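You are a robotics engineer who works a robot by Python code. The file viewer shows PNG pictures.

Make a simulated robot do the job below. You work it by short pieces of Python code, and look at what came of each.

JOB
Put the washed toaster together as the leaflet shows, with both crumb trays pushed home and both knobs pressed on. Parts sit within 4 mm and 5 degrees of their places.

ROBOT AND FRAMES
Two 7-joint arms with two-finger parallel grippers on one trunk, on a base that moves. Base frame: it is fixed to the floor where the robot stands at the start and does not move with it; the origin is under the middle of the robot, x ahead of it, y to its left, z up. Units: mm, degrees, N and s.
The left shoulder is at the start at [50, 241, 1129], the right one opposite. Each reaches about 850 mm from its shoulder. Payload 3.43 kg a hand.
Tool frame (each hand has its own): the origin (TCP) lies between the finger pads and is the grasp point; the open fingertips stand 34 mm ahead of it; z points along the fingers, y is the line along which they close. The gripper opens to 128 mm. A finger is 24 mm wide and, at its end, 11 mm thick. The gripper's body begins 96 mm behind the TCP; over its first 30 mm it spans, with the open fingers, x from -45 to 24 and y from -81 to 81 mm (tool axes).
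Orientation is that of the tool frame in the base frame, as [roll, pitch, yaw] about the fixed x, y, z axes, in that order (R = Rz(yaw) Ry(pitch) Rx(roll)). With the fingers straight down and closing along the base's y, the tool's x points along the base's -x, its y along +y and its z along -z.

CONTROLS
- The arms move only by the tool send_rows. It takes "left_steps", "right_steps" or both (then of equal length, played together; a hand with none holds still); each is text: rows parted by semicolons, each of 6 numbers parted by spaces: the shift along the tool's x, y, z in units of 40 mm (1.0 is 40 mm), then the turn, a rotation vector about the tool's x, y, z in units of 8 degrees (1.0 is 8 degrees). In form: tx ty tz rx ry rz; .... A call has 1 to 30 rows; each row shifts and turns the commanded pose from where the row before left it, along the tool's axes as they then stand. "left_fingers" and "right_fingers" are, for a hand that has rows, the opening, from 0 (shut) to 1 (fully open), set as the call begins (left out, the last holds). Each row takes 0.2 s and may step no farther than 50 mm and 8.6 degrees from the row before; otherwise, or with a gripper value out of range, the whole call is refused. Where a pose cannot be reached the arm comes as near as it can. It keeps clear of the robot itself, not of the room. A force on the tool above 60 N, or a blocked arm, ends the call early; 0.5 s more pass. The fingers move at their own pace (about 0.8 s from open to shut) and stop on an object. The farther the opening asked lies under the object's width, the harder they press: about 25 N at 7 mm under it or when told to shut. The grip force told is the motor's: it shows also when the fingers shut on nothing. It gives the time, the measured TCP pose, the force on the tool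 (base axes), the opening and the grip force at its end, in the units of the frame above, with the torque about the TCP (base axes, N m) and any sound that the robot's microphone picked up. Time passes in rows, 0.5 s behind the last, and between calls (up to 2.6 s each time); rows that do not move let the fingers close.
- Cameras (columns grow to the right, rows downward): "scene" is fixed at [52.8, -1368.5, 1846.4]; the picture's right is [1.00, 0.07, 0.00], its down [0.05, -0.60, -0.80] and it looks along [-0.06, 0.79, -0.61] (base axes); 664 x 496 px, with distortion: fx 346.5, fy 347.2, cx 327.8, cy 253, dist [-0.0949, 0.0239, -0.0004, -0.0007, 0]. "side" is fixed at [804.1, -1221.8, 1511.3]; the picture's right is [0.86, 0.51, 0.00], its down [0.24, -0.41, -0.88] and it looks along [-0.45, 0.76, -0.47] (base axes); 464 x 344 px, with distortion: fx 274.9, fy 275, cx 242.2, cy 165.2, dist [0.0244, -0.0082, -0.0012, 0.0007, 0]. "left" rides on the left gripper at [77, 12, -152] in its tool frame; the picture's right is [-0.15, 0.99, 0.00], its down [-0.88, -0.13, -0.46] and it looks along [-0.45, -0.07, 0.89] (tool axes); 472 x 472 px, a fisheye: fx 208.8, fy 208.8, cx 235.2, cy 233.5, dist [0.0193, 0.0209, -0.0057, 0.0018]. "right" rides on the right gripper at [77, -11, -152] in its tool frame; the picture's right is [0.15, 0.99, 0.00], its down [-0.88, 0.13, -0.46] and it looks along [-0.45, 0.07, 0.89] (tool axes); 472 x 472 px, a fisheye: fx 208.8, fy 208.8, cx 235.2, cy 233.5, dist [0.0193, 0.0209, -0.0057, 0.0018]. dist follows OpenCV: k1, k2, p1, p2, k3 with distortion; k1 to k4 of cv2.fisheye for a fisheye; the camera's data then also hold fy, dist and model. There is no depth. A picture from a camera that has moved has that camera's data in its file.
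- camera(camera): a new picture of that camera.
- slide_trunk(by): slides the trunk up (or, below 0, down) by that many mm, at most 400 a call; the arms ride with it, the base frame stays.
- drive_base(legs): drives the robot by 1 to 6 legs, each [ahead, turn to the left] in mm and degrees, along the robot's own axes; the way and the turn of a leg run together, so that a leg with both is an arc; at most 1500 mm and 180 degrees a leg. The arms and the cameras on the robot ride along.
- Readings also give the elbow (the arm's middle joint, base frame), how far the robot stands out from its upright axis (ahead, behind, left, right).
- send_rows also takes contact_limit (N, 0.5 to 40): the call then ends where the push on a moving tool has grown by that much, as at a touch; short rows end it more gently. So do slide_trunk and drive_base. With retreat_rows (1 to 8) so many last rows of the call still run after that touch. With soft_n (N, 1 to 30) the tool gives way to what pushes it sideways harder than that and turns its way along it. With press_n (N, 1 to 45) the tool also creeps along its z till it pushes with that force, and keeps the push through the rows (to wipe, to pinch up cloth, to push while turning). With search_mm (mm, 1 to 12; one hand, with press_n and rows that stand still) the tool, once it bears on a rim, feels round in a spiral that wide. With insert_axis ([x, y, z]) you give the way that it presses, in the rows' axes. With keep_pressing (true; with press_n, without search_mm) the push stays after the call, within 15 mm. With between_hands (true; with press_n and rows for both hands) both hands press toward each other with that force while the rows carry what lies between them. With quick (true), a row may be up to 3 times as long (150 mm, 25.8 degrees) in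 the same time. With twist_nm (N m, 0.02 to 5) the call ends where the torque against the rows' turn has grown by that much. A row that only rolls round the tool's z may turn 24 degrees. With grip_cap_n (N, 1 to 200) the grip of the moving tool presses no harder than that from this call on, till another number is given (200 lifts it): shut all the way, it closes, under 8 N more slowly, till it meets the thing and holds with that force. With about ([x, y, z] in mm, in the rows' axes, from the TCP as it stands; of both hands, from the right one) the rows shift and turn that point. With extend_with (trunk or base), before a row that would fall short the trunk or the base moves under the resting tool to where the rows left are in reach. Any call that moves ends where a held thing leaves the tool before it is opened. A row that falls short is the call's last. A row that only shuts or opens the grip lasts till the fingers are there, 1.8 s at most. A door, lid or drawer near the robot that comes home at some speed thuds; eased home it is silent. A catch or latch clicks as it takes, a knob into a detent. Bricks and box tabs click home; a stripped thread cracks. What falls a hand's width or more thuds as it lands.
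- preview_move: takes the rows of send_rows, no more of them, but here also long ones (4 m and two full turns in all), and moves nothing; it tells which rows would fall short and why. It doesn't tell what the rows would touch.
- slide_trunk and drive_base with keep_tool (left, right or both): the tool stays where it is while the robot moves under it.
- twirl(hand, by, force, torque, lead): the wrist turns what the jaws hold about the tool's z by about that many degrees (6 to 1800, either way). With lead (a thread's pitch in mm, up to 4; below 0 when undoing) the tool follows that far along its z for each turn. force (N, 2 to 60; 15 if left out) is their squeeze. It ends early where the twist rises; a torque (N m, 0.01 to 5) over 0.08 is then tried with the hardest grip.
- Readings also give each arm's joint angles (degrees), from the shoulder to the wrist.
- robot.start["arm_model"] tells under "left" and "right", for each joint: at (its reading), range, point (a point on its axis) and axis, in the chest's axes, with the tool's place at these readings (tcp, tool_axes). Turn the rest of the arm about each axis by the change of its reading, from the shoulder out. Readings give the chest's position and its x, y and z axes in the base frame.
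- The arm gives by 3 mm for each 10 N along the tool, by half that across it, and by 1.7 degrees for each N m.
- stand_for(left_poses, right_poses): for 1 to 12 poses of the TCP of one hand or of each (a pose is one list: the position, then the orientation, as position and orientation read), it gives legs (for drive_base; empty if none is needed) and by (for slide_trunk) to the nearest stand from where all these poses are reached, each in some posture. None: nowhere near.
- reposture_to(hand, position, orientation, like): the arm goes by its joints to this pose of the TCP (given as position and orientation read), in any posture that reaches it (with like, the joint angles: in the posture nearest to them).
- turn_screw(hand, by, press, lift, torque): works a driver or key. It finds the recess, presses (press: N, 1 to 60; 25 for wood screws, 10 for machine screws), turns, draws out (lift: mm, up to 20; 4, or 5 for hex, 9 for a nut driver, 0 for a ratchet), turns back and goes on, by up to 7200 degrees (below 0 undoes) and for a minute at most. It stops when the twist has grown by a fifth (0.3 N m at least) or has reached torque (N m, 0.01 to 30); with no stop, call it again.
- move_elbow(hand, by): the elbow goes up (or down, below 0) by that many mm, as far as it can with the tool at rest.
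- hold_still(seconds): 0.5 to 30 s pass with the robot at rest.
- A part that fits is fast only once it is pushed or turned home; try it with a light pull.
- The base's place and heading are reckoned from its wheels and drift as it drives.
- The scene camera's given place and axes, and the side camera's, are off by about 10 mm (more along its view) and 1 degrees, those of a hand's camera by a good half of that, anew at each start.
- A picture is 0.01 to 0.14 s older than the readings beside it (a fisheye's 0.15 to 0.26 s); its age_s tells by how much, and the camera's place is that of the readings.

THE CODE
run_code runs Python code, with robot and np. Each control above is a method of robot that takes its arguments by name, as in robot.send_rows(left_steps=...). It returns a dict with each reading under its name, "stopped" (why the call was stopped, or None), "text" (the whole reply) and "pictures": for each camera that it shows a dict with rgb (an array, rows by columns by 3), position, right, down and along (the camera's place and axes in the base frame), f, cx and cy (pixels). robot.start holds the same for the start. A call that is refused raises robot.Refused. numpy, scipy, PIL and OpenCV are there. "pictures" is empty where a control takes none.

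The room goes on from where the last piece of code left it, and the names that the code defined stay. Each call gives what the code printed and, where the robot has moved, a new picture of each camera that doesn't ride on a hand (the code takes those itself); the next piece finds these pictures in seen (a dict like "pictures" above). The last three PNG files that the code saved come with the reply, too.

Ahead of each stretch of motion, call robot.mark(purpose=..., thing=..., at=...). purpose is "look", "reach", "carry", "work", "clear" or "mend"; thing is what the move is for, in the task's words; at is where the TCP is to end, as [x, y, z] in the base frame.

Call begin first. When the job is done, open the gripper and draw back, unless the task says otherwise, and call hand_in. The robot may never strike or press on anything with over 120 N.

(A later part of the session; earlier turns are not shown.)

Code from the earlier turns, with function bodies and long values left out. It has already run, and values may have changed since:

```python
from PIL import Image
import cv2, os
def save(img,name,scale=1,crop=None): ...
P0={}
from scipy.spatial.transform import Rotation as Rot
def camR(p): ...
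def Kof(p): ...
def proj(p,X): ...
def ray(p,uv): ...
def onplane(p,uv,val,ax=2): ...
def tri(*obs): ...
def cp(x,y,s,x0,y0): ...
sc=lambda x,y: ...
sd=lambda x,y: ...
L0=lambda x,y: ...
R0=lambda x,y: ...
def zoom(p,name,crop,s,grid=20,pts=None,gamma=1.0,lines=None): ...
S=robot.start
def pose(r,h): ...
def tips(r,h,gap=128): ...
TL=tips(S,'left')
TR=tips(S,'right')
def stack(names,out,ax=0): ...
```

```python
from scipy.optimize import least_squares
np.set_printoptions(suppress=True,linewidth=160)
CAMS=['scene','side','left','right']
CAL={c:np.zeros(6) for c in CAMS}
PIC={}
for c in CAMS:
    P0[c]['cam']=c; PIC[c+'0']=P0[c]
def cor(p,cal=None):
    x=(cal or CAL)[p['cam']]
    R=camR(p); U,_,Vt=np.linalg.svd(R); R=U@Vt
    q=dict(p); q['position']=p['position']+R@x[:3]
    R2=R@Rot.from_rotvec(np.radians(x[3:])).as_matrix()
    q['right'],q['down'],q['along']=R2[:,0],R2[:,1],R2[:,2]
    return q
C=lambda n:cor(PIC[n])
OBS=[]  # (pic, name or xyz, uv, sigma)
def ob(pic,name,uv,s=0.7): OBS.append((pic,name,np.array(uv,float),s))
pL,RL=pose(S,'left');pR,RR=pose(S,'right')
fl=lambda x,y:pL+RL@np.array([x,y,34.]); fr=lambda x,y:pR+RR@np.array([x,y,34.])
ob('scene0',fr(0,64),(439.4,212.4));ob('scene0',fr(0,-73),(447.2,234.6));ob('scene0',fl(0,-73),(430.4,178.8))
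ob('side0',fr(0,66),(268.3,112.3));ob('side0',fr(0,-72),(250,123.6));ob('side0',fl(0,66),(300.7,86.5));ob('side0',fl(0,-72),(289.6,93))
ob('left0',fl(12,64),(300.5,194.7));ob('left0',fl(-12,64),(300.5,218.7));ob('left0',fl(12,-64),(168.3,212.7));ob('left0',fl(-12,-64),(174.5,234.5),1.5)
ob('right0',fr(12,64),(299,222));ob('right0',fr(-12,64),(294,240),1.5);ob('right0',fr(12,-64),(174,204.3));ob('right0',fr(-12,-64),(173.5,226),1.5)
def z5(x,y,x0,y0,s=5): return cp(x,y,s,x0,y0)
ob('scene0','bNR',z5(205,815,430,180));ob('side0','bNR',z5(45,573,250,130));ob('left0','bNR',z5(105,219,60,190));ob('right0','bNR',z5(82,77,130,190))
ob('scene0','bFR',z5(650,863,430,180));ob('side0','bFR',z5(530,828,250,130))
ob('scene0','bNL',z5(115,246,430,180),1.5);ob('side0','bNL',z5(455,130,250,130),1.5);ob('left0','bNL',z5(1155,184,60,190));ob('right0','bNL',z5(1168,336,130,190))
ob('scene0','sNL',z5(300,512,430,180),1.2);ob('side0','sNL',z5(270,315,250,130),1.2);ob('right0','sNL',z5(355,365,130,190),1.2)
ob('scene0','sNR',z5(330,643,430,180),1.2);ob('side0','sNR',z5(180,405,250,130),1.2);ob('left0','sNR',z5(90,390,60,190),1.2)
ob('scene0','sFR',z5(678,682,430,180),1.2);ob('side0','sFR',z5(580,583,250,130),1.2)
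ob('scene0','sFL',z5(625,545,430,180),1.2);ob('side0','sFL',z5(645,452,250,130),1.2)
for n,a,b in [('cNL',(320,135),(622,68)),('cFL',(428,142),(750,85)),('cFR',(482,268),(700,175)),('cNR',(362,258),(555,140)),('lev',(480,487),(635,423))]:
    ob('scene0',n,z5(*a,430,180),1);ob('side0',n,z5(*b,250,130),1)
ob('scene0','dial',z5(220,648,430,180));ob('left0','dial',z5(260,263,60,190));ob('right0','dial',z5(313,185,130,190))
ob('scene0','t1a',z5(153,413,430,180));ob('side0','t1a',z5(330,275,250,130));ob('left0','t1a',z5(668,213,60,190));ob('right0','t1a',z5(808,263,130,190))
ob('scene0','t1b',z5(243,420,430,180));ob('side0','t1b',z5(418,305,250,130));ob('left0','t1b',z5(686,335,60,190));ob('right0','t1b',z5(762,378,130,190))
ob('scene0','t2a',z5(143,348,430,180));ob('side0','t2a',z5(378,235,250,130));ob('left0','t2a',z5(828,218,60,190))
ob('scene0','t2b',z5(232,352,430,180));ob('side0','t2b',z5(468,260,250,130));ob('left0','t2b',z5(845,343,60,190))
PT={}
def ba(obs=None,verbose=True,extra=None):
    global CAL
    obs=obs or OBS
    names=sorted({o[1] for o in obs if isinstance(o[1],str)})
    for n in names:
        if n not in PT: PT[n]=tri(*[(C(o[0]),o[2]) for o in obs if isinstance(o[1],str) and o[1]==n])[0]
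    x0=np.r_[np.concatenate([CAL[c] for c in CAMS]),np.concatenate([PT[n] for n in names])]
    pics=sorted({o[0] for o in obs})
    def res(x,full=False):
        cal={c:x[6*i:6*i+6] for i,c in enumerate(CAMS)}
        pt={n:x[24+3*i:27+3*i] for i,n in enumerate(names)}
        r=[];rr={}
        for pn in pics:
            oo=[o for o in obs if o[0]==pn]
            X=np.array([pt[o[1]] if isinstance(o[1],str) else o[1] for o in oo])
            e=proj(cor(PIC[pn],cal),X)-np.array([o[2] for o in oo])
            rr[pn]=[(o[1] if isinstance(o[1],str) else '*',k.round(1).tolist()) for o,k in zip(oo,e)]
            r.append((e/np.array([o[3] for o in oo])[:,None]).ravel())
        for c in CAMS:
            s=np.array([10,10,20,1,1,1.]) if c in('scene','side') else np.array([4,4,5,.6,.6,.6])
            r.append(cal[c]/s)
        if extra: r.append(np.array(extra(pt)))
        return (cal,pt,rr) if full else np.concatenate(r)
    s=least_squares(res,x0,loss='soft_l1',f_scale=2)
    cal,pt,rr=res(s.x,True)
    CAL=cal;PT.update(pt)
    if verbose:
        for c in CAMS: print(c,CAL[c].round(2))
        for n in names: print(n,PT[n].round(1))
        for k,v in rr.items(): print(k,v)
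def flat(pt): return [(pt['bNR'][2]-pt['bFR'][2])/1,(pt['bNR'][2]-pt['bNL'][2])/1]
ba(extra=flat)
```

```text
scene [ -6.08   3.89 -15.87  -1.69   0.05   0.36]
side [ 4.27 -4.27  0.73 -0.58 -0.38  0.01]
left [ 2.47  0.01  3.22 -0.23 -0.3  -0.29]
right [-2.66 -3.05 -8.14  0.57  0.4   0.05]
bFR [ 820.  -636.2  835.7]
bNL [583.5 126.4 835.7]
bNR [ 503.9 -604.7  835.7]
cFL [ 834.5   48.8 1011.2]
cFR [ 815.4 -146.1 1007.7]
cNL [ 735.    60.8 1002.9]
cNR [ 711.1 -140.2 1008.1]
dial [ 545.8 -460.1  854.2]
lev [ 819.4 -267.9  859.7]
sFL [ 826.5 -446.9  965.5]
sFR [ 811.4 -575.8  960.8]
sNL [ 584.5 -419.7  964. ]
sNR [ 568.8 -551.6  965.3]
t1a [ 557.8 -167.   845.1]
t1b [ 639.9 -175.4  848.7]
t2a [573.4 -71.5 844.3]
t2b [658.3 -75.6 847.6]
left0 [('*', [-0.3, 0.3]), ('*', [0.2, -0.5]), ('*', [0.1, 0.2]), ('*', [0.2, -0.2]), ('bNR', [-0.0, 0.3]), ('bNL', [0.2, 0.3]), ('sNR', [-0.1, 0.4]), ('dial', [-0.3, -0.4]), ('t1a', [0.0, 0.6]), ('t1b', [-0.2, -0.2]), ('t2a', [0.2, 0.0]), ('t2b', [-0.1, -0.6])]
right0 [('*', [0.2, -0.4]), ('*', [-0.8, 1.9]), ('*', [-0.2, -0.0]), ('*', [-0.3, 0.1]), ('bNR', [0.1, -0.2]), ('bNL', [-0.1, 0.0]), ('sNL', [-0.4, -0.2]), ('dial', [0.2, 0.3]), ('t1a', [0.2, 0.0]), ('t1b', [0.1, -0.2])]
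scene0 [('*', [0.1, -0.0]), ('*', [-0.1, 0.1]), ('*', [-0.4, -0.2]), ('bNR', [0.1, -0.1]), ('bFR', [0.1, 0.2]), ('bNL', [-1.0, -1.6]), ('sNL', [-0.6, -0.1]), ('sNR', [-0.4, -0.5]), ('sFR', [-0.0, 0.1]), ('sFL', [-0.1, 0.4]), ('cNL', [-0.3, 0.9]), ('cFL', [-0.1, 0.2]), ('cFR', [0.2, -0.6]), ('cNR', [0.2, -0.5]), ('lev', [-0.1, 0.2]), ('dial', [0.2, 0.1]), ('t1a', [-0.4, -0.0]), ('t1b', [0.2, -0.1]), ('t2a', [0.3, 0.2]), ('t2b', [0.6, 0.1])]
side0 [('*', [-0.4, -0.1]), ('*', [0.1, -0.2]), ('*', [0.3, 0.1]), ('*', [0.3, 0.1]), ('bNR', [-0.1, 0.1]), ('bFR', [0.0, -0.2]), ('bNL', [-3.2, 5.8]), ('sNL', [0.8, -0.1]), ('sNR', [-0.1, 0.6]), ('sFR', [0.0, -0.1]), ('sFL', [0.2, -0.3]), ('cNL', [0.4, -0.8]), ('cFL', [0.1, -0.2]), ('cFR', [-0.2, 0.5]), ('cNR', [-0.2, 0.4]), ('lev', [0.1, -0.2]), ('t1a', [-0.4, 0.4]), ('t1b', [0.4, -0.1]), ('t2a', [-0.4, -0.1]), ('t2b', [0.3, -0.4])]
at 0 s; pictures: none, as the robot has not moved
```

```python
h2=lambda n,x,y:(C(n),cp(x,y,2,0,0))
print('knee R',tri(h2('left0',403,230),h2('right0',587,250)))
print('knee L',tri(h2('left0',524,213),h2('right0',688,278)))
print('belly', onplane(*h2('left0',440,143),0,1), onplane(*h2('left0',440,100),0,1))
print('belly scene', onplane(C('scene0'),(367,235),-60,1), onplane(C('scene0'),(373,195),-60,1),onplane(C('scene0'),(370,322),-110,1))
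for uv in [(180,464),(400,446),(590,441)]: print('bench edge',onplane(*h2('left0',*uv),824))
print('leaflet',tri((C('scene0'),z5(948,445,430,180)),(C('side0'),z5(1075,437,250,130))))
print(onplane(C('side0'),z5(665,637,250,130),824),onplane(C('scene0'),z5(468,350,430,180),824),onplane(C('scene0'),z5(737,137,430,180),1060))
AM=S['arm_model']
def fk_chest(h,q,all=False):
    m=AM[h]; R=np.eye(3); t=np.zeros(3); pts=[]
    for i in range(7):
        a=np.array(m['axis'][i]);a=a/np.linalg.norm(a);p=np.array(m['point'][i])
        pts.append(R@p+t)
        Ri=Rot.from_rotvec(a*np.radians(q[i]-m['at'][i])).as_matrix()
        t=R@(p-Ri@p)+t; R=R@Ri
    P=R@np.array(m['tcp'])+t; Rt=R@np.array(m['tool_axes']).T
    return (P,Rt,np.array(pts)) if all else (P,Rt)
for h in('left','right'):
    print(fk_chest(h,S[h+'_joint angles']), fk_chest(h,np.zeros(7),True))
zoom(P0['scene'],'a.png',(280,70,480,400),3)
zoom(P0['side'],'b.png',(150,0,330,290),4)
```

```text
knee R (array([ 191. , -136.2,  453.7]), [[0.0, 0.2], [0.0, -0.2]])
knee L (array([189., 127., 435.]), [[-0.0, -0.2], [-0.0, 0.2]])
belly [ 273.07105258    0.         1314.99215956] [ 235.60380417    0.         1244.28293743]
belly scene [134.95763617 -60.         898.56839758] [ 147.02180439  -60.         1111.66299339] [ 189.11804226 -110.          336.92197554]
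bench edge [ 507.44269573 -566.58756809  824.        ]
bench edge [ 537.33179035 -145.37043181  824.        ]
bench edge [569.16136664 142.14232695 824.        ]
leaflet (array([1005. , -465.2, 1077. ]), [[-1.4, 3.2], [2.9, -4.1]])
[ 867.12281552 -439.59657241  824.        ] [910.85295319 -25.2932436  824.        ] [1095.56163783    3.48026578 1060.        ]
(array([372.8112089 , -10.29170243, 116.45174691]), array([[-0.99999978, -0.00049355,  0.00046284],
       [-0.00049444,  0.99999805, -0.001916  ],
       [-0.0004619 , -0.00191623, -0.99999806]])) (array([  49.95814553,  241.28927121, -846.04596474]), array([[-1.        , -0.00004048, -0.00006884],
       [-0.00004049,  1.00000001,  0.00007655],
       [ 0.00006882,  0.00007655, -1.        ]]), array([[  50.        ,  176.7       ,    0.        ],
       [  50.        ,  241.1       ,    0.        ],
       [  49.96186561,  241.19167166,  -92.96542444],
       [  69.99098036,  241.27947307, -310.01665539],
       [  50.02260074,  241.20386072, -406.05184736],
       [  50.07961904,  241.2513948 , -610.04597593],
       [  50.07060405,  241.25731026, -665.04597487]]))
(array([ 374.65968848, -367.30349974,   90.74399888]), array([[-0.99999841,  0.0011319 , -0.00146406],
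       [ 0.00113186,  0.99999998,  0.00043906],
       [ 0.00146455,  0.0004374 , -0.99999968]])) (array([  49.92556738, -241.1754832 , -845.99728957]), array([[-1.0000001 ,  0.00023038, -0.00004469],
       [ 0.00023098,  1.00000069,  0.00008339],
       [ 0.00004471,  0.00008338, -1.00000084]]), array([[  50.        , -176.8       ,    0.        ],
       [  50.        , -241.2       ,    0.        ],
       [  49.95902179, -241.20180591,  -92.99251754],
       [  69.97264054, -241.21528962, -309.97506265],
       [  49.96577786, -241.21596046, -406.03017935],
       [  49.98357925, -241.15626056, -609.99707892],
       [  49.94315959, -241.17337971, -664.99715231]]))
at 0 s; pictures: a.png, b.png
```

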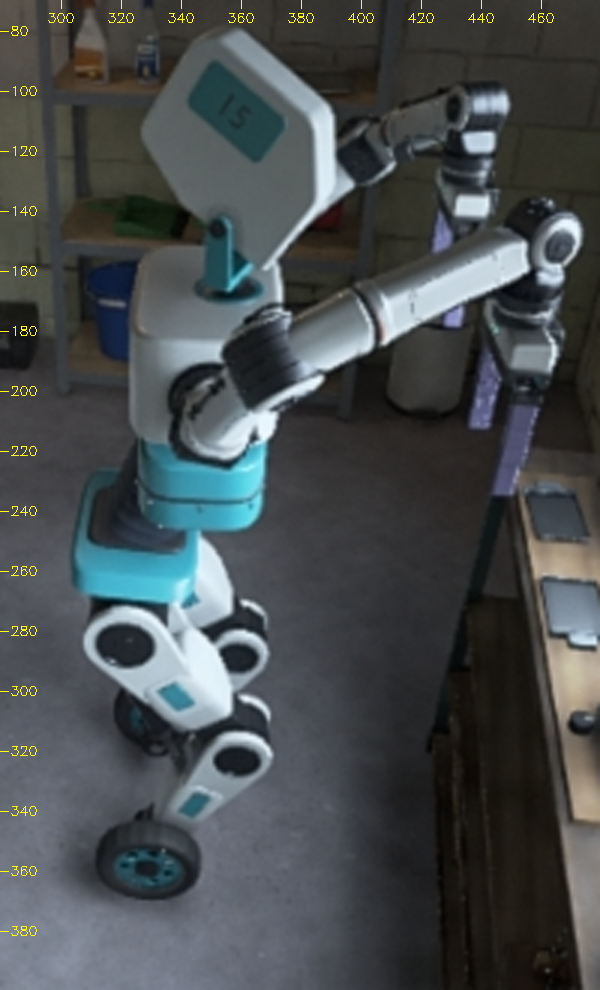

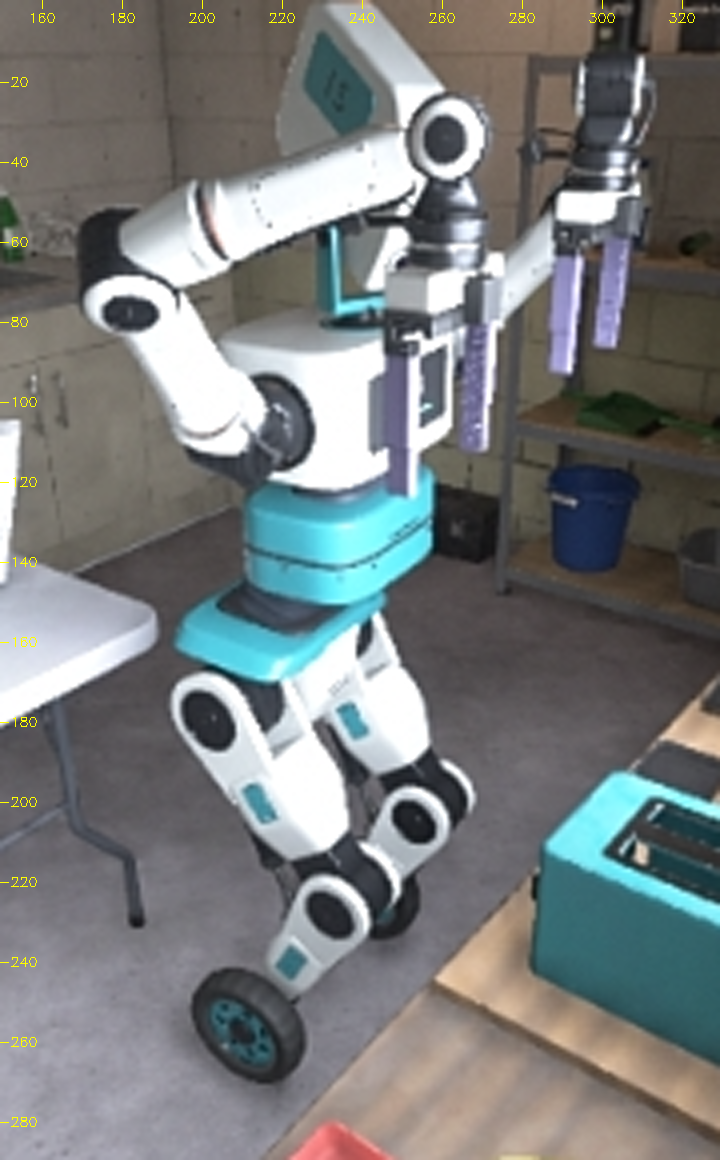

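```python
from scipy.spatial.transform import Slerp, RotationSpline
from scipy.interpolate import CubicSpline, PchipInterpolator
LAST=S
CMD={h:pose(S,h) for h in('left','right')}
def unit(v): v=np.array(v,float); return v/np.linalg.norm(v)
def ori(z,x):
    z=unit(z);x=np.array(x,float);x=unit(x-z*(x@z));return np.stack([x,np.cross(z,x),z],1)
def Rz(a): return Rot.from_euler('z',a,degrees=True).as_matrix()
def Ry(a): return Rot.from_euler('y',a,degrees=True).as_matrix()
def Rx(a): return Rot.from_euler('x',a,degrees=True).as_matrix()
def eul(R): return Rot.from_matrix(R).as_euler('xyz',degrees=True)
def ang(A,B): return np.degrees(Rot.from_matrix(A.T@B).magnitude())
def hand(az,tilt,spin=0):
    # fingers lean by tilt from straight down toward azimuth az; spin 0: camera on the far/top side
    return Rz(az)@Ry(-tilt)@np.diag([1.,-1,-1])@Rz(spin)
def samples(start,wps,step=42,astep=7.8,blend=0.5,n=None):
    W=[start]+[(np.array(p,float),R) for p,R in wps]
    L=[max(np.linalg.norm(b[0]-a[0])/step,ang(a[1],b[1])/astep,1e-6) for a,b in zip(W,W[1:])]
    T=np.r_[0,np.cumsum(L)]
    sl=Slerp(T,Rot.from_matrix([w[1] for w in W])); Pp=np.array([w[0] for w in W])
    lin=lambda t:(np.array([np.interp(t,T,Pp[:,i]) for i in range(3)]),sl(np.clip(t,0,T[-1])).as_matrix())
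    def at(t):
        for k in range(1,len(W)-1):
            b=blend*min(L[k-1],L[k])
            if b>0 and abs(t-T[k])<b:
                s=(t-T[k]+b)/(2*b); A=lin(T[k]-b);B=W[k];D=lin(T[k]+b)
                p=(1-s)**2*A[0]+2*s*(1-s)*B[0]+s*s*D[0]
                ra=Rot.from_matrix(B[1].T@A[1]).as_rotvec();rd=Rot.from_matrix(B[1].T@D[1]).as_rotvec()
                return p,B[1]@Rot.from_rotvec((1-s)**2*ra+s*s*rd).as_matrix()
        return lin(t)
    N=n or int(np.ceil(T[-1]-1e-6)) or 1
    return [at(T[-1]*(i+1)/N) for i in range(N)]
def torows(start,ps):
    p,R=start;out=[]
    for q,Q in ps:
        t=R.T@(q-p)/40; r=np.degrees(Rot.from_matrix(R.T@Q).as_rotvec())/8
        out.append(' '.join('%.4f'%x for x in np.r_[t,r])); p,R=q,Q
    return '; '.join(out)
def preview(h,wps,**k):
    ps=samples(CMD[h],wps,**k)
    if len(ps)>30: ps=samples(CMD[h],wps,n=30,**k)
    r=robot.preview_move(**{h+'_steps':torows(CMD[h],ps)}); print(len(ps),'rows:',r['text'])
def brief(r,hs=('left','right')):
    print('t',r['t'],'stopped:',r['stopped'],[ (k,r[k]) for k in r if 'sound' in k or 'heard' in k])
    for h in hs:
        print(h,r[h+'_position'],r[h+'_orientation'],'F',r[h+'_contact_force'],'T',r[h+'_wrist_torque'],'gap',r[h+'_finger_gap'],r[h+'_finger_force'],'q',r[h+'_joint angles'],'elbow',r[h+'_elbow'])
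        p,R=pose(r,h); print('   off cmd',(p-CMD[h][0]).round(1),round(ang(R,CMD[h][1]),2))
def snap(c,name):
    p=robot.camera(camera=c)['pictures'][c]; p['cam']=c; p['state']=LAST; PIC[name]=p; return p
def go(h,wps,fingers=None,step=42,astep=7.8,blend=0.5,hold=0,n=None,full=False,**kw):
    global LAST
    ps=samples(CMD[h],wps,step,astep,blend,n); ps+= [ps[-1]]*hold
    while ps:
        a,ps=ps[:30],ps[30:]
        k={h+'_steps':torows(CMD[h],a)}
        if fingers is not None: k[h+'_fingers']=fingers
        r=robot.send_rows(**k,**kw); LAST=r
        if r['stopped'] or 'press_n' in kw or 'soft_n' in kw: CMD[h]=pose(r,h); break
        CMD[h]=a[-1]
    print(r['text']) if full else brief(r,[h])
    return r
look1=(np.array([830,-235,985.]),hand(-6,58))
wps=[([560,-330,1160],hand(87,8)@np.eye(3)),([720,-270,1060],hand(20,35)),look1]
wps[0]=(wps[0][0],Ry(-12)@hand(90,0))
wps[1]=(wps[1][0],Ry(-36)@hand(25,0))
preview('right',wps)
print(eul(look1[1]), look1[0]+look1[1]@np.array([77,-11,-152]))
```

```text
26 rows: right hand would fall short: row 21, 22, 23, 24, 25, 26 (row 21: joint 1, 2 at its end (1 is at the shoulder); short by 7.0 mm and 2.0 degrees; another posture of the arm reaches the last pose; with extend_with the robot looks for a place from which the rows are in reach)
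[180. -58.  -6.] [ 743.53290425 -214.85135095 1130.84743157]
at 0 s; pictures: scene, side
```

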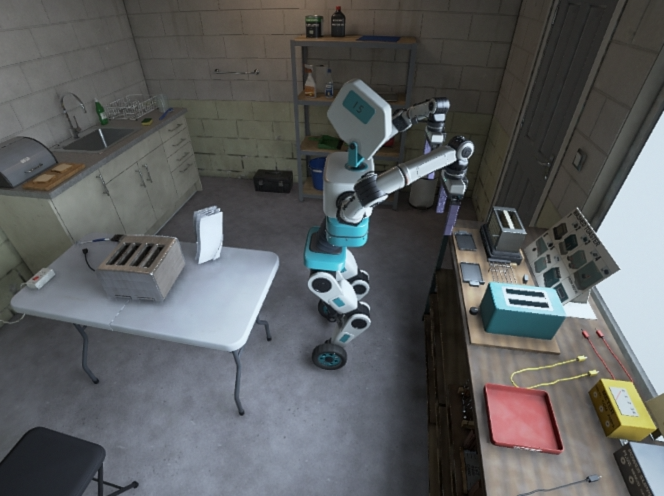

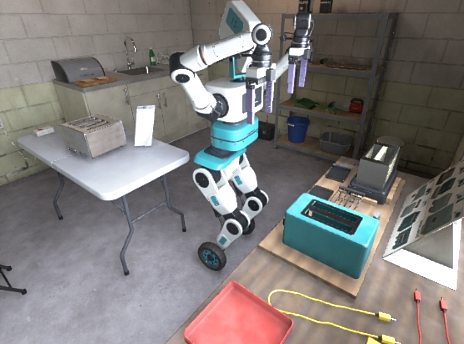

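```python
def chest_of(r): return np.array(r['chest position'],float),np.array(r['chest axes'],float).T
def ik(h,p,R,q0,chest=None,elbow=None,w=0.02):
    c,A=chest or chest_of(LAST)
    pc=A.T@(np.array(p,float)-c);Rc=A.T@R
    lo,hi=np.array(AM[h]['range']).T
    q0=np.clip(q0,lo+.01,hi-.01)
    def f(q):
        P,Q,pts=fk_chest(h,q,True)
        return np.r_[P-pc,np.degrees(Rot.from_matrix(Q.T@Rc).as_rotvec())*4,(q-q0)*w]
    s=least_squares(f,q0,bounds=(lo,hi))
    P,Q,pts=fk_chest(h,s.x,True)
    return s.x.round(0),round(float(np.linalg.norm(s.fun[:6])),1),(c+A@pts[3]).round(0)
BY=-6.2
U=Rz(BY)@[1,0,0];V=Rz(BY)@[0,1,0];Z=np.array([0,0,1.]);O=np.array([504,-605,0.])
B=lambda u,v,z:O+U*u+V*v+Z*z
toB=lambda X:np.array([(np.array(X)-O)@U,(np.array(X)-O)@V,np.array(X)[...,2]]).T
def stand(u,v,hd,dz=0): return B(u,v,1130+dz),Rz(BY+hd)
for q0 in ([70,40,-70,60,90,30,0],[70,40,-70,60,-90,-30,0],[70,40,70,60,-90,30,0],[70,40,70,60,90,-30,0]):
    print(ik('right',*look1,np.array(q0,float),chest=chest_of(S)))
print(ik('right',*pose(S,'right'),np.array([160,46,-140,84,-46,108,-158.]),chest=chest_of(S)))
```

```text
(array([ 67.,  -6.,   9.,  43., 164.,  52.,   5.]), 0.0, array([ 342., -210., 1028.]))
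(array([  88.,   19.,  -90.,   43., -131.,   42.,   50.]), 0.0, array([ 350., -321., 1120.]))
(array([  71.,   11.,  -38.,   43., -164.,   52.,   28.]), 0.0, array([ 346., -286., 1047.]))
(array([ 73., -18.,  44.,  43., -39., -46., 169.]), 0.1, array([ 340., -159., 1056.]))
(array([ 167.,   48., -140.,   85.,  -48.,  111., -157.]), 0.0, array([ 114., -462., 1338.]))
at 0 s; pictures: none, as the robot has not moved
```

```python
st=stand(-340,560,0)
q=np.array([88,19,-90,43,-131,42,50.])
keys=[('look',*look1),('shell pick',B(181,127,965),hand(BY,0)),('shell up',B(181,127,1170),hand(BY+10,0)),('shell over',B(208,587,1180),hand(BY+90,0)),('shell down',B(208,587,1010),hand(BY+90,0)),
('tray2 pick',B(51,675,880),hand(BY-90,15)),('tray2 start',B(0,640,890),hand(BY,15)),('tray2 home',B(110,640,890),hand(BY,15)),
('tray1 pick',B(49,315,880),hand(BY+90,15)),('tray1 start',B(0,530,890),hand(BY,15)),
('lev pick',B(277,369,880),hand(BY,0)),('lev on',B(110,500,950),hand(BY,90)),('dial pick',B(26,149,875),hand(BY,-25)),('dial on',B(100,600,910),hand(BY,65)),
('rack pick',B(177,366,880),hand(BY,0)),('rack on',B(208,587,1070),hand(BY,0))]
for n,p,R in keys:
    q,e,el=ik('right',p,R,q,st); print(n,q,e,toB(el).round())
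```

```text
look [  86.   41.  -89.  110. -150.   72.   79.] 0.0 [ -43.  130. 1113.]
shell pick [ 88.  57. -73.  73. -95. 104.  15.] 0.0 [-105.   69. 1130.]
shell up [ 127.   41. -107.   45.  -76.  115.   -7.] 0.0 [ -90.  131. 1275.]
shell over [121. -21. -96.   8. -68. 113. -58.] 16.5 [ -47.  450. 1272.]
shell down [ 107.   -5. -100.   46.  -70.   94.  -39.] 0.0 [   4.  369. 1218.]
tray2 pick [ 105.  -23. -113.   64.  -66.   86.  170.] 0.0 [ -19.  457. 1195.]
tray2 start [ 112.   -6. -108.  107.  -89.   70.  112.] 0.0 [  -4.  371. 1240.]
tray2 home [ 107.   -4. -110.   88.  -87.   70.   91.] 0.0 [   6.  358. 1213.]
tray1 pick [ 103.   68. -110.  119.  -79.   70.  -43.] 0.0 [-156.   39. 1155.]
tray1 start [  98.   18.  -99.  126. -102.   85.  109.] 0.0 [   9.  241. 1167.]
lev pick [ 89.  20. -92.  50. -89.  88.  31.] 0.0 [   9.  233. 1126.]
lev on [ 111.  -18. -147.  128. -150.  115.  166.] 2.2 [ -13.  425. 1221.]
dial pick [ 106.   65. -119.   92.  -73.   98.   24.] 0.0 [-147.   45. 1162.]
dial on [  83.   -0. -109.  117. -162.  110.  116.] 0.0 [  16.  340. 1084.]
rack pick [  76.   35.  -72.   87. -102.   99.   49.] 0.0 [ -33.  154. 1073.]
rack on [102. -10. -69.  36. -98. 111.  47.] 0.0 [   3.  394. 1202.]
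at 0 s; pictures: none, as the robot has not moved
```

```python
mid=(np.array([640,-290,1130.]),hand(-6,40))
qm,e,el=ik('right',*mid,np.array([88,30,-90,70,-120,60,45.]),chest_of(S));print(qm,e,el)
qa=np.array(S['right_joint angles'])
for s in np.linspace(0,1,11):
    P,Q,pts=fk_chest('right',qa+(qm-qa)*s,True); print((P+[0,0,1130]).round(),Q[:,2].round(2),(pts[3]+[0,0,1130]).round())
```

```text
[ 107.   46.  -81.   85. -108.   83.   45.] 0.0 [ 271. -448. 1199.]
[ 375. -367. 1221.] [-0.  0. -1.] [ 109. -455. 1347.]
[ 363. -446. 1213.] [ 0.12  0.05 -0.99] [  66. -489. 1316.]
[ 354. -508. 1184.] [ 0.21  0.09 -0.97] [  38. -516. 1273.]
[ 357. -545. 1140.] [ 0.28  0.15 -0.95] [  29. -536. 1225.]
[ 379. -557. 1092.] [ 0.32  0.19 -0.93] [  40. -548. 1177.]
[ 417. -544. 1052.] [ 0.34  0.23 -0.91] [  68. -551. 1139.]
[ 466. -510. 1028.] [ 0.36  0.24 -0.9 ] [ 109. -546. 1115.]
[ 519. -461. 1026.] [ 0.39  0.22 -0.89] [ 156. -532. 1109.]
[ 569. -405. 1044.] [ 0.44  0.16 -0.88] [ 203. -511. 1123.]
[ 610. -347. 1082.] [ 0.53  0.06 -0.85] [ 242. -484. 1155.]
[ 640. -294. 1136.] [ 0.64 -0.06 -0.76] [ 269. -450. 1200.]
at 0 s; pictures: none, as the robot has not moved
```

```python
def jpath(h,qa,qb,chest):
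    c,A=chest
    Ps=np.array([c+A@fk_chest(h,qa+(qb-qa)*s)[0] for s in np.linspace(0,1,21)])
    d=unit(Ps[-1]-Ps[0]); dev=np.linalg.norm(np.cross(Ps-Ps[0],d),axis=1).max()
    return round(dev),round(min(Ps[0,2],Ps[-1,2])-Ps[:,2].min()),round(Ps[:,2].min())
for pos,t in [((640,-290,1130),40),((680,-270,1100),45),((720,-260,1080),50),((700,-300,1130),50),((760,-250,1060),55)]:
    for q1 in (80,100,120,140):
        qm,e,el=ik('right',np.array(pos,float),hand(-6,t),np.array([q1,35,-90-(q1-90),70,-120+(q1-90),60,45.]),chest_of(S))
        print(pos,t,qm,e,el,jpath('right',qa,qm,chest_of(S)))
```

```text
(640, -290, 1130) 40 [ 100.   44.  -71.   85. -114.   88.   43.] 0.0 [ 281. -444. 1176.] (249, 111, 1022)
(640, -290, 1130) 40 [ 115.   46.  -94.   85. -102.   77.   46.] 0.0 [ 259. -449. 1227.] (241, 112, 1018)
(640, -290, 1130) 40 [ 131.   43. -118.   85.  -90.   65.   48.] 0.0 [ 238. -437. 1280.] (230, 121, 1014)
(640, -290, 1130) 40 [ 143.   35. -139.   85.  -76.   53.   46.] 0.0 [ 220. -408. 1329.] (216, 130, 1005)
(680, -270, 1100) 45 [  95.   41.  -73.   83. -121.   79.   46.] 0.0 [ 295. -429. 1160.] (273, 109, 987)
(680, -270, 1100) 45 [ 111.   42.  -96.   83. -110.   69.   51.] 0.0 [ 279. -433. 1214.] (265, 120, 988)
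(680, -270, 1100) 45 [ 125.   38. -120.   83.  -98.   57.   54.] 0.0 [ 264. -419. 1269.] (254, 124, 972)
(680, -270, 1100) 45 [ 137.   30. -141.   83.  -83.   44.   54.] 0.0 [ 249. -386. 1319.] (237, 136, 966)
(720, -260, 1080) 50 [  92.   37.  -75.   78. -128.   71.   47.] 0.0 [ 308. -413. 1146.] (300, 119, 957)
(720, -260, 1080) 50 [ 106.   38.  -98.   78. -116.   61.   54.] 0.0 [ 297. -415. 1200.] (291, 122, 950)
(720, -260, 1080) 50 [ 120.   34. -120.   78. -105.   50.   59.] 0.0 [ 286. -400. 1254.] (281, 141, 943)
(720, -260, 1080) 50 [ 131.   26. -141.   78.  -91.   38.   61.] 0.0 [ 276. -366. 1303.] (265, 157, 928)
(700, -300, 1130) 50 [  97.   42.  -72.   79. -123.   75.   41.] 0.0 [ 290. -435. 1165.] (279, 130, 1005)
(700, -300, 1130) 50 [ 111.   43.  -96.   79. -111.   65.   47.] 0.0 [ 273. -439. 1216.] (273, 132, 991)
(700, -300, 1130) 50 [ 126.   40. -119.   79.  -99.   54.   50.] 0.0 [ 257. -427. 1268.] (262, 149, 985)
(700, -300, 1130) 50 [ 137.   32. -141.   79.  -85.   42.   51.] 0.0 [ 244. -396. 1317.] (248, 163, 965)
(760, -250, 1060) 55 [  90.   33.  -76.   70. -134.   63.   49.] 0.0 [ 322. -391. 1133.] (329, 136, 931)
(760, -250, 1060) 55 [ 102.   33.  -99.   70. -123.   54.   57.] 0.0 [ 315. -393. 1184.] (323, 143, 915)
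(760, -250, 1060) 55 [ 114.   29. -120.   70. -112.   44.   64.] 0.0 [ 309. -378. 1234.] (315, 163, 902)
(760, -250, 1060) 55 [ 123.   22. -141.   70. -100.   33.   69.] 0.0 [ 303. -346. 1277.] (304, 184, 874)
at 0 s; pictures: none, as the robot has not moved
```

```python
robot.mark(purpose='look',thing='leaflet',at=look1[0].tolist())
mid=(np.array([630,-290,1150.]),hand(-6,38))
try:
    r=robot.reposture_to(hand='right',position=mid[0].tolist(),orientation=eul(mid[1]).tolist(),like=[110,46,-84,85,-105,83,45])
    LAST=r; CMD['right']=mid; print(r['text'])
    snap('right','r1'); zoom(PIC['r1'],'a.png',(0,0,472,472),2,40)
    preview('right',[look1])
except robot.Refused as e: print('refused',e)
```

```text
t: 5.2
left_position: [371.7, -10.1, 1244.2]
left_orientation: [-180.0, -0.1, -180.0]
left_contact_force: [0.1, 0.0, 0.6]
left_wrist_torque: [0.0, 0.0, 0.02]
left_finger_gap: 128.0
left_finger_force: 0.1
left_joint angles: [133.0, 3.3, -82.7, 64.0, 127.6, -114.7, 72.1]
left_elbow: [276.3, 239.7, 1345.3]
right_position: [629.5, -291.3, 1150.9]
right_orientation: [180.0, -38.3, -6.2]
right_contact_force: [-0.2, 0.3, 0.9]
right_wrist_torque: [-0.04, 0.0, 0.06]
right_finger_gap: 128.0
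right_finger_force: 0.1
right_joint angles: [108.9, 44.5, -80.3, 83.4, -106.0, 87.0, 43.5]
right_elbow: [270.6, -444.2, 1211.8]
trunk travel left (down, up): [-300.0, 101.0]
robot x, y, heading: [2.9, 0.5, -0.1]
stands out: [668.0, 280.0, 304.0, 511.0]
chest position: [-0.5, -0.4, 1131.1]
chest axes: [[1.0, 0.0, 0.0001], [0.0, 1.0, 0.0001], [-0.0001, -0.0001, 1.0]]
7 rows: every row is in reach
at 5 s; pictures: scene, side, a.png
```

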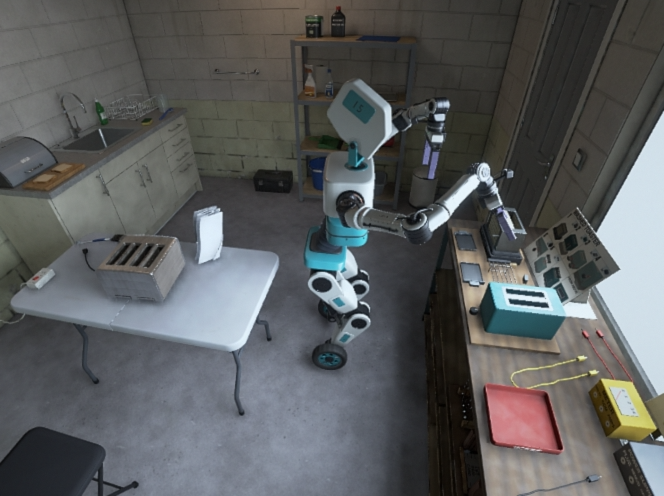

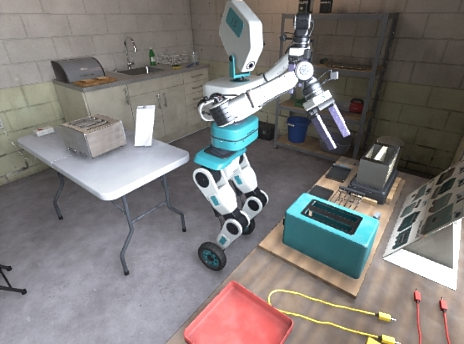

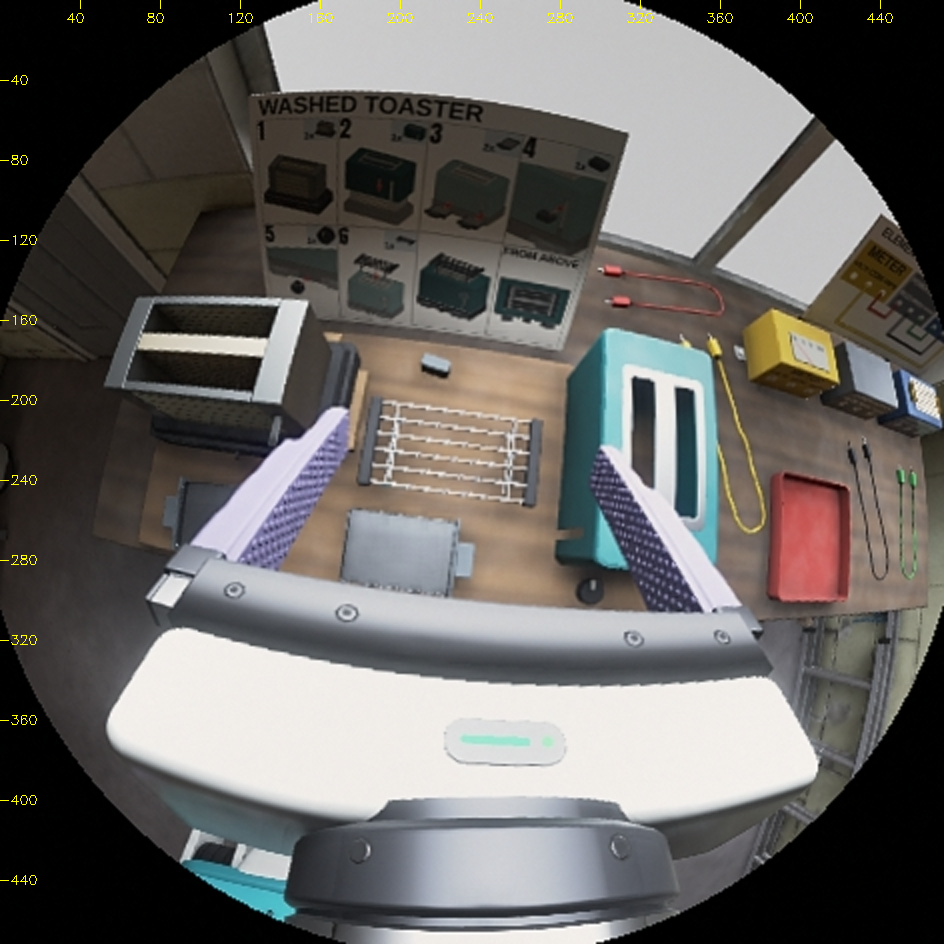

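```python
zoom(PIC['r1'],'a.png',(120,40,320,180),7,20,gamma=.7)
zoom(PIC['r1'],'b.png',(45,140,245,310),6,20,gamma=.7)
zoom(PIC['r1'],'c.png',(170,155,370,310),6,20,gamma=.8)
```

```text
at 5 s; pictures: a.png, b.png, c.png
```

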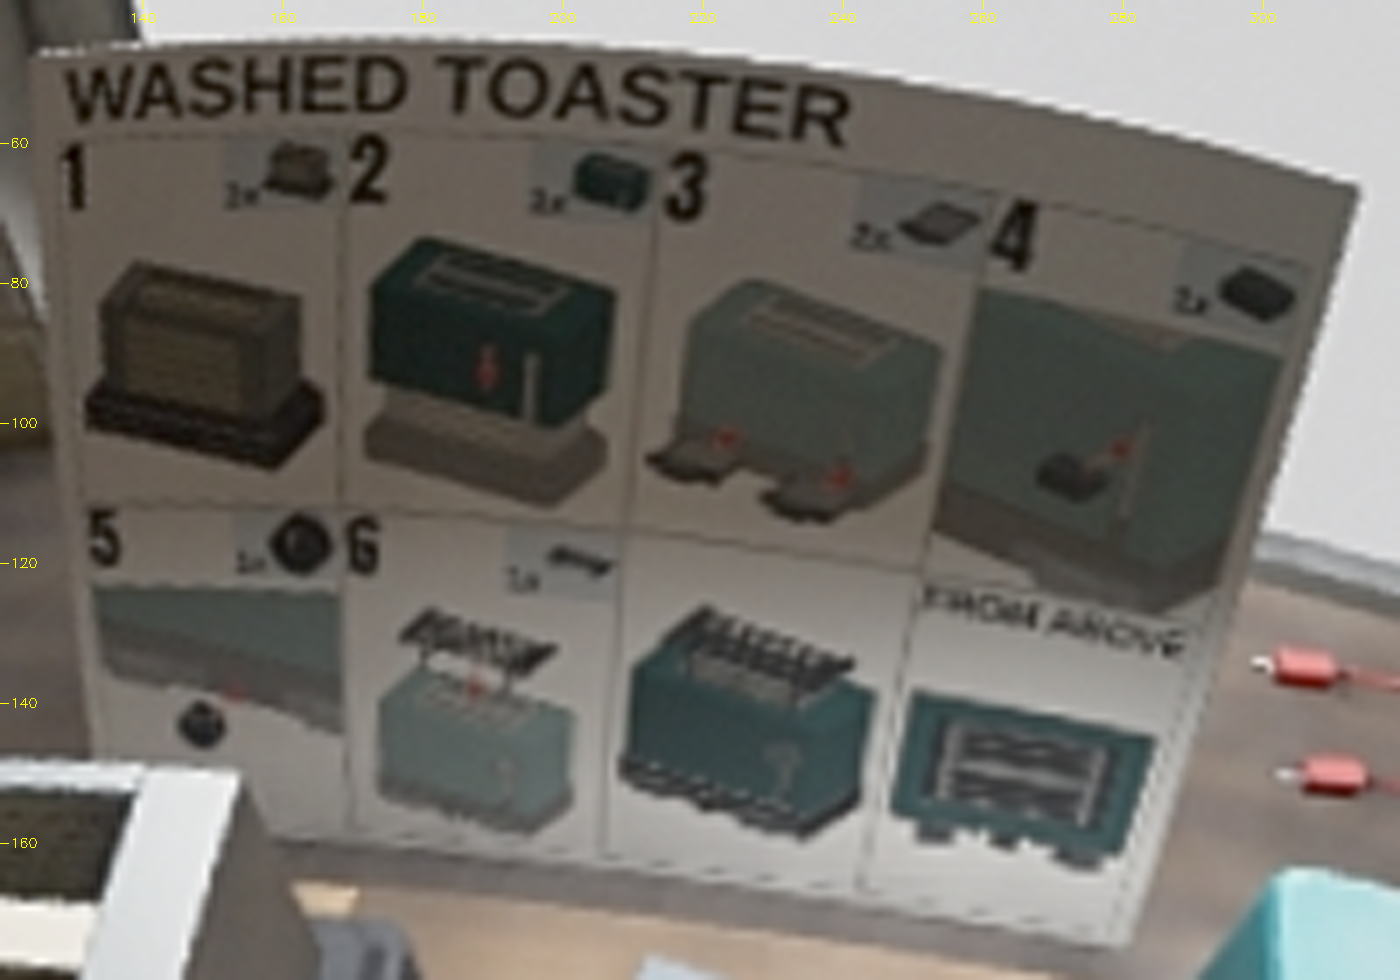

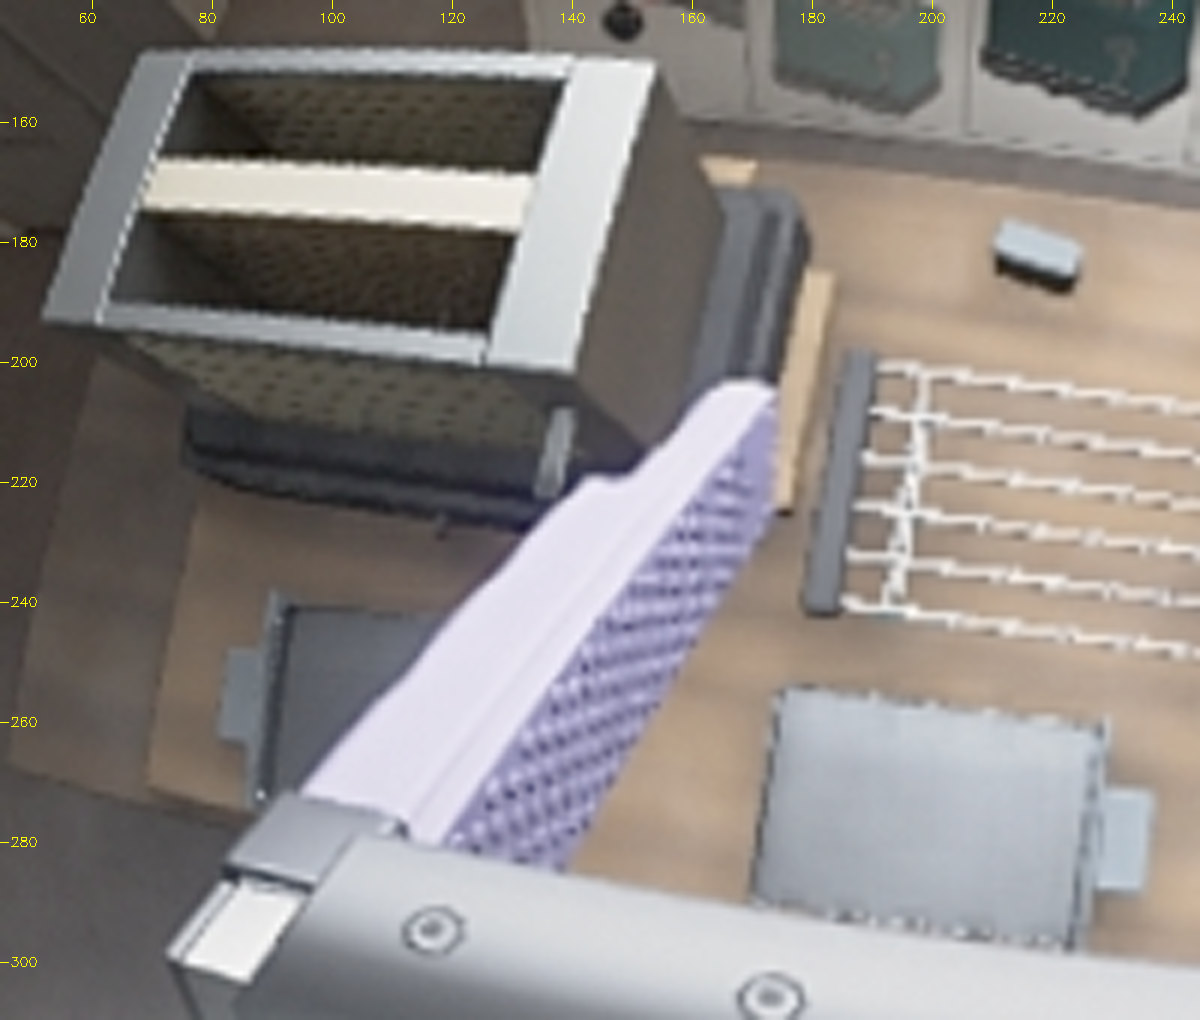

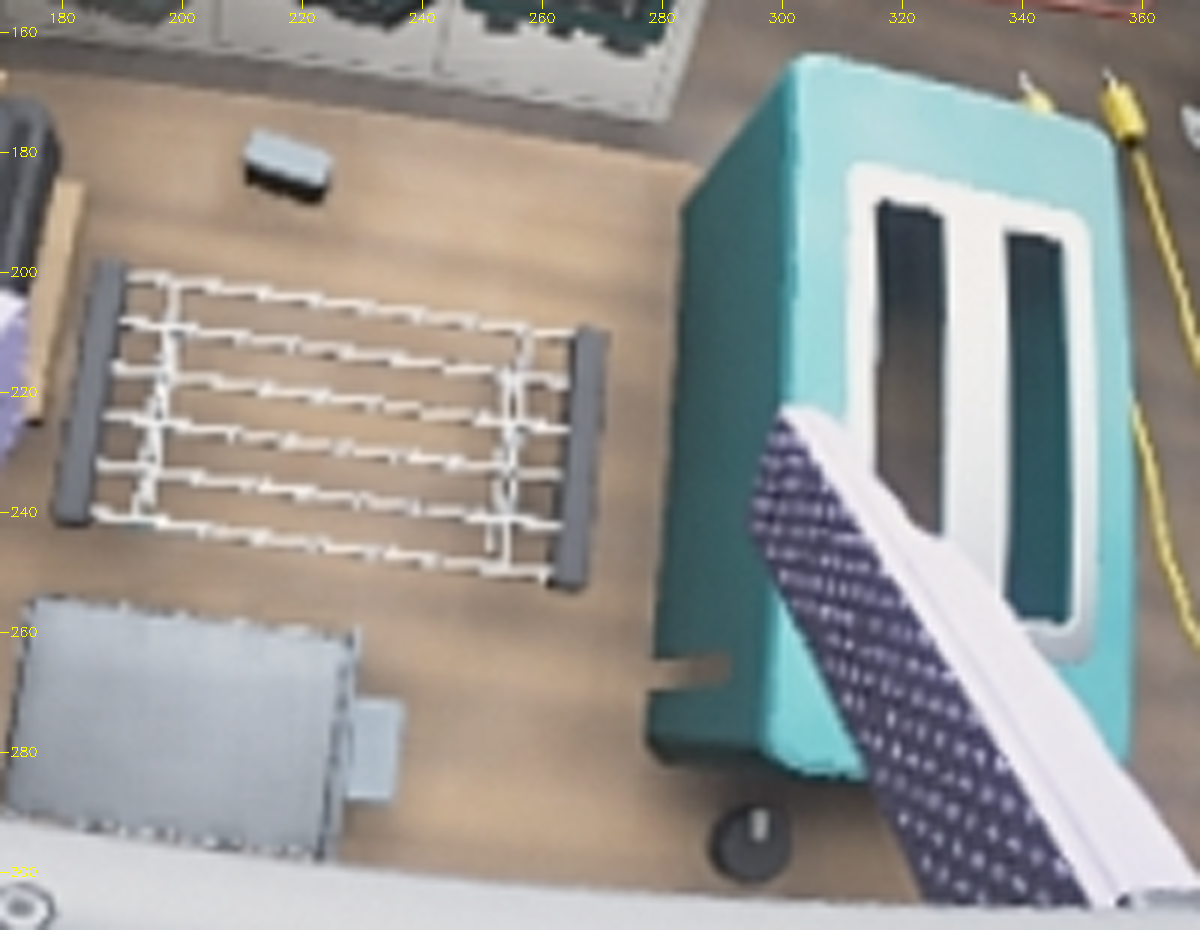

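```python
for c in('scene','side'):
    p=seen[c];p['cam']=c;PIC[c+'1']=p
TR=tips(LAST,'right')
zoom(PIC['scene1'],'a1.png',(485,205,535,255),10,10,pts=proj(C('scene1'),TR))
zoom(PIC['side1'],'a2.png',(310,110,360,160),10,10,pts=proj(C('side1'),TR))
stack(['a1.png','a2.png'],'a.png',1)
print(proj(C('scene1'),TR).round(1),proj(C('side1'),TR).round(1))
names=list(PT)
zoom(PIC['r1'],'b.png',(45,140,375,310),4,20,gamma=.8,pts=proj(C('r1'),[PT[n] for n in names]))
print(dict(zip(names,proj(C('r1'),[PT[n] for n in names]).round(1).tolist())))
```

```text
[[501.3 218.9]
 [507.3 216.2]
 [501.9 220.4]
 [507.9 217.7]
 [509.3 239.7]
 [515.9 237. ]
 [510.  241.5]
 [516.6 238.8]] [[344.6 136.2]
 [350.6 133.6]
 [343.6 137.2]
 [349.6 134.6]
 [330.2 149.4]
 [336.6 146.8]
 [329.  150.6]
 [335.3 147.9]]
{'bFR': [342.7, 194.9], 'bNL': [68.1, 271.7], 'bNR': [341.3, 306.8], 'cFL': [67.1, 148.1], 'cFR': [150.1, 149.3], 'cNL': [52.7, 194.1], 'cNR': [137.8, 202.6], 'dial': [295.0, 295.9], 'lev': [215.5, 181.9], 'sFL': [301.4, 163.1], 'sFR': [350.8, 177.1], 'sNL': [296.7, 281.5], 'sNR': [355.0, 285.5], 't1a': [169.3, 290.9], 't1b': [173.4, 255.4], 't2a': [131.0, 281.8], 't2b': [133.9, 246.2]}
at 5 s; pictures: a.png, b.png
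```

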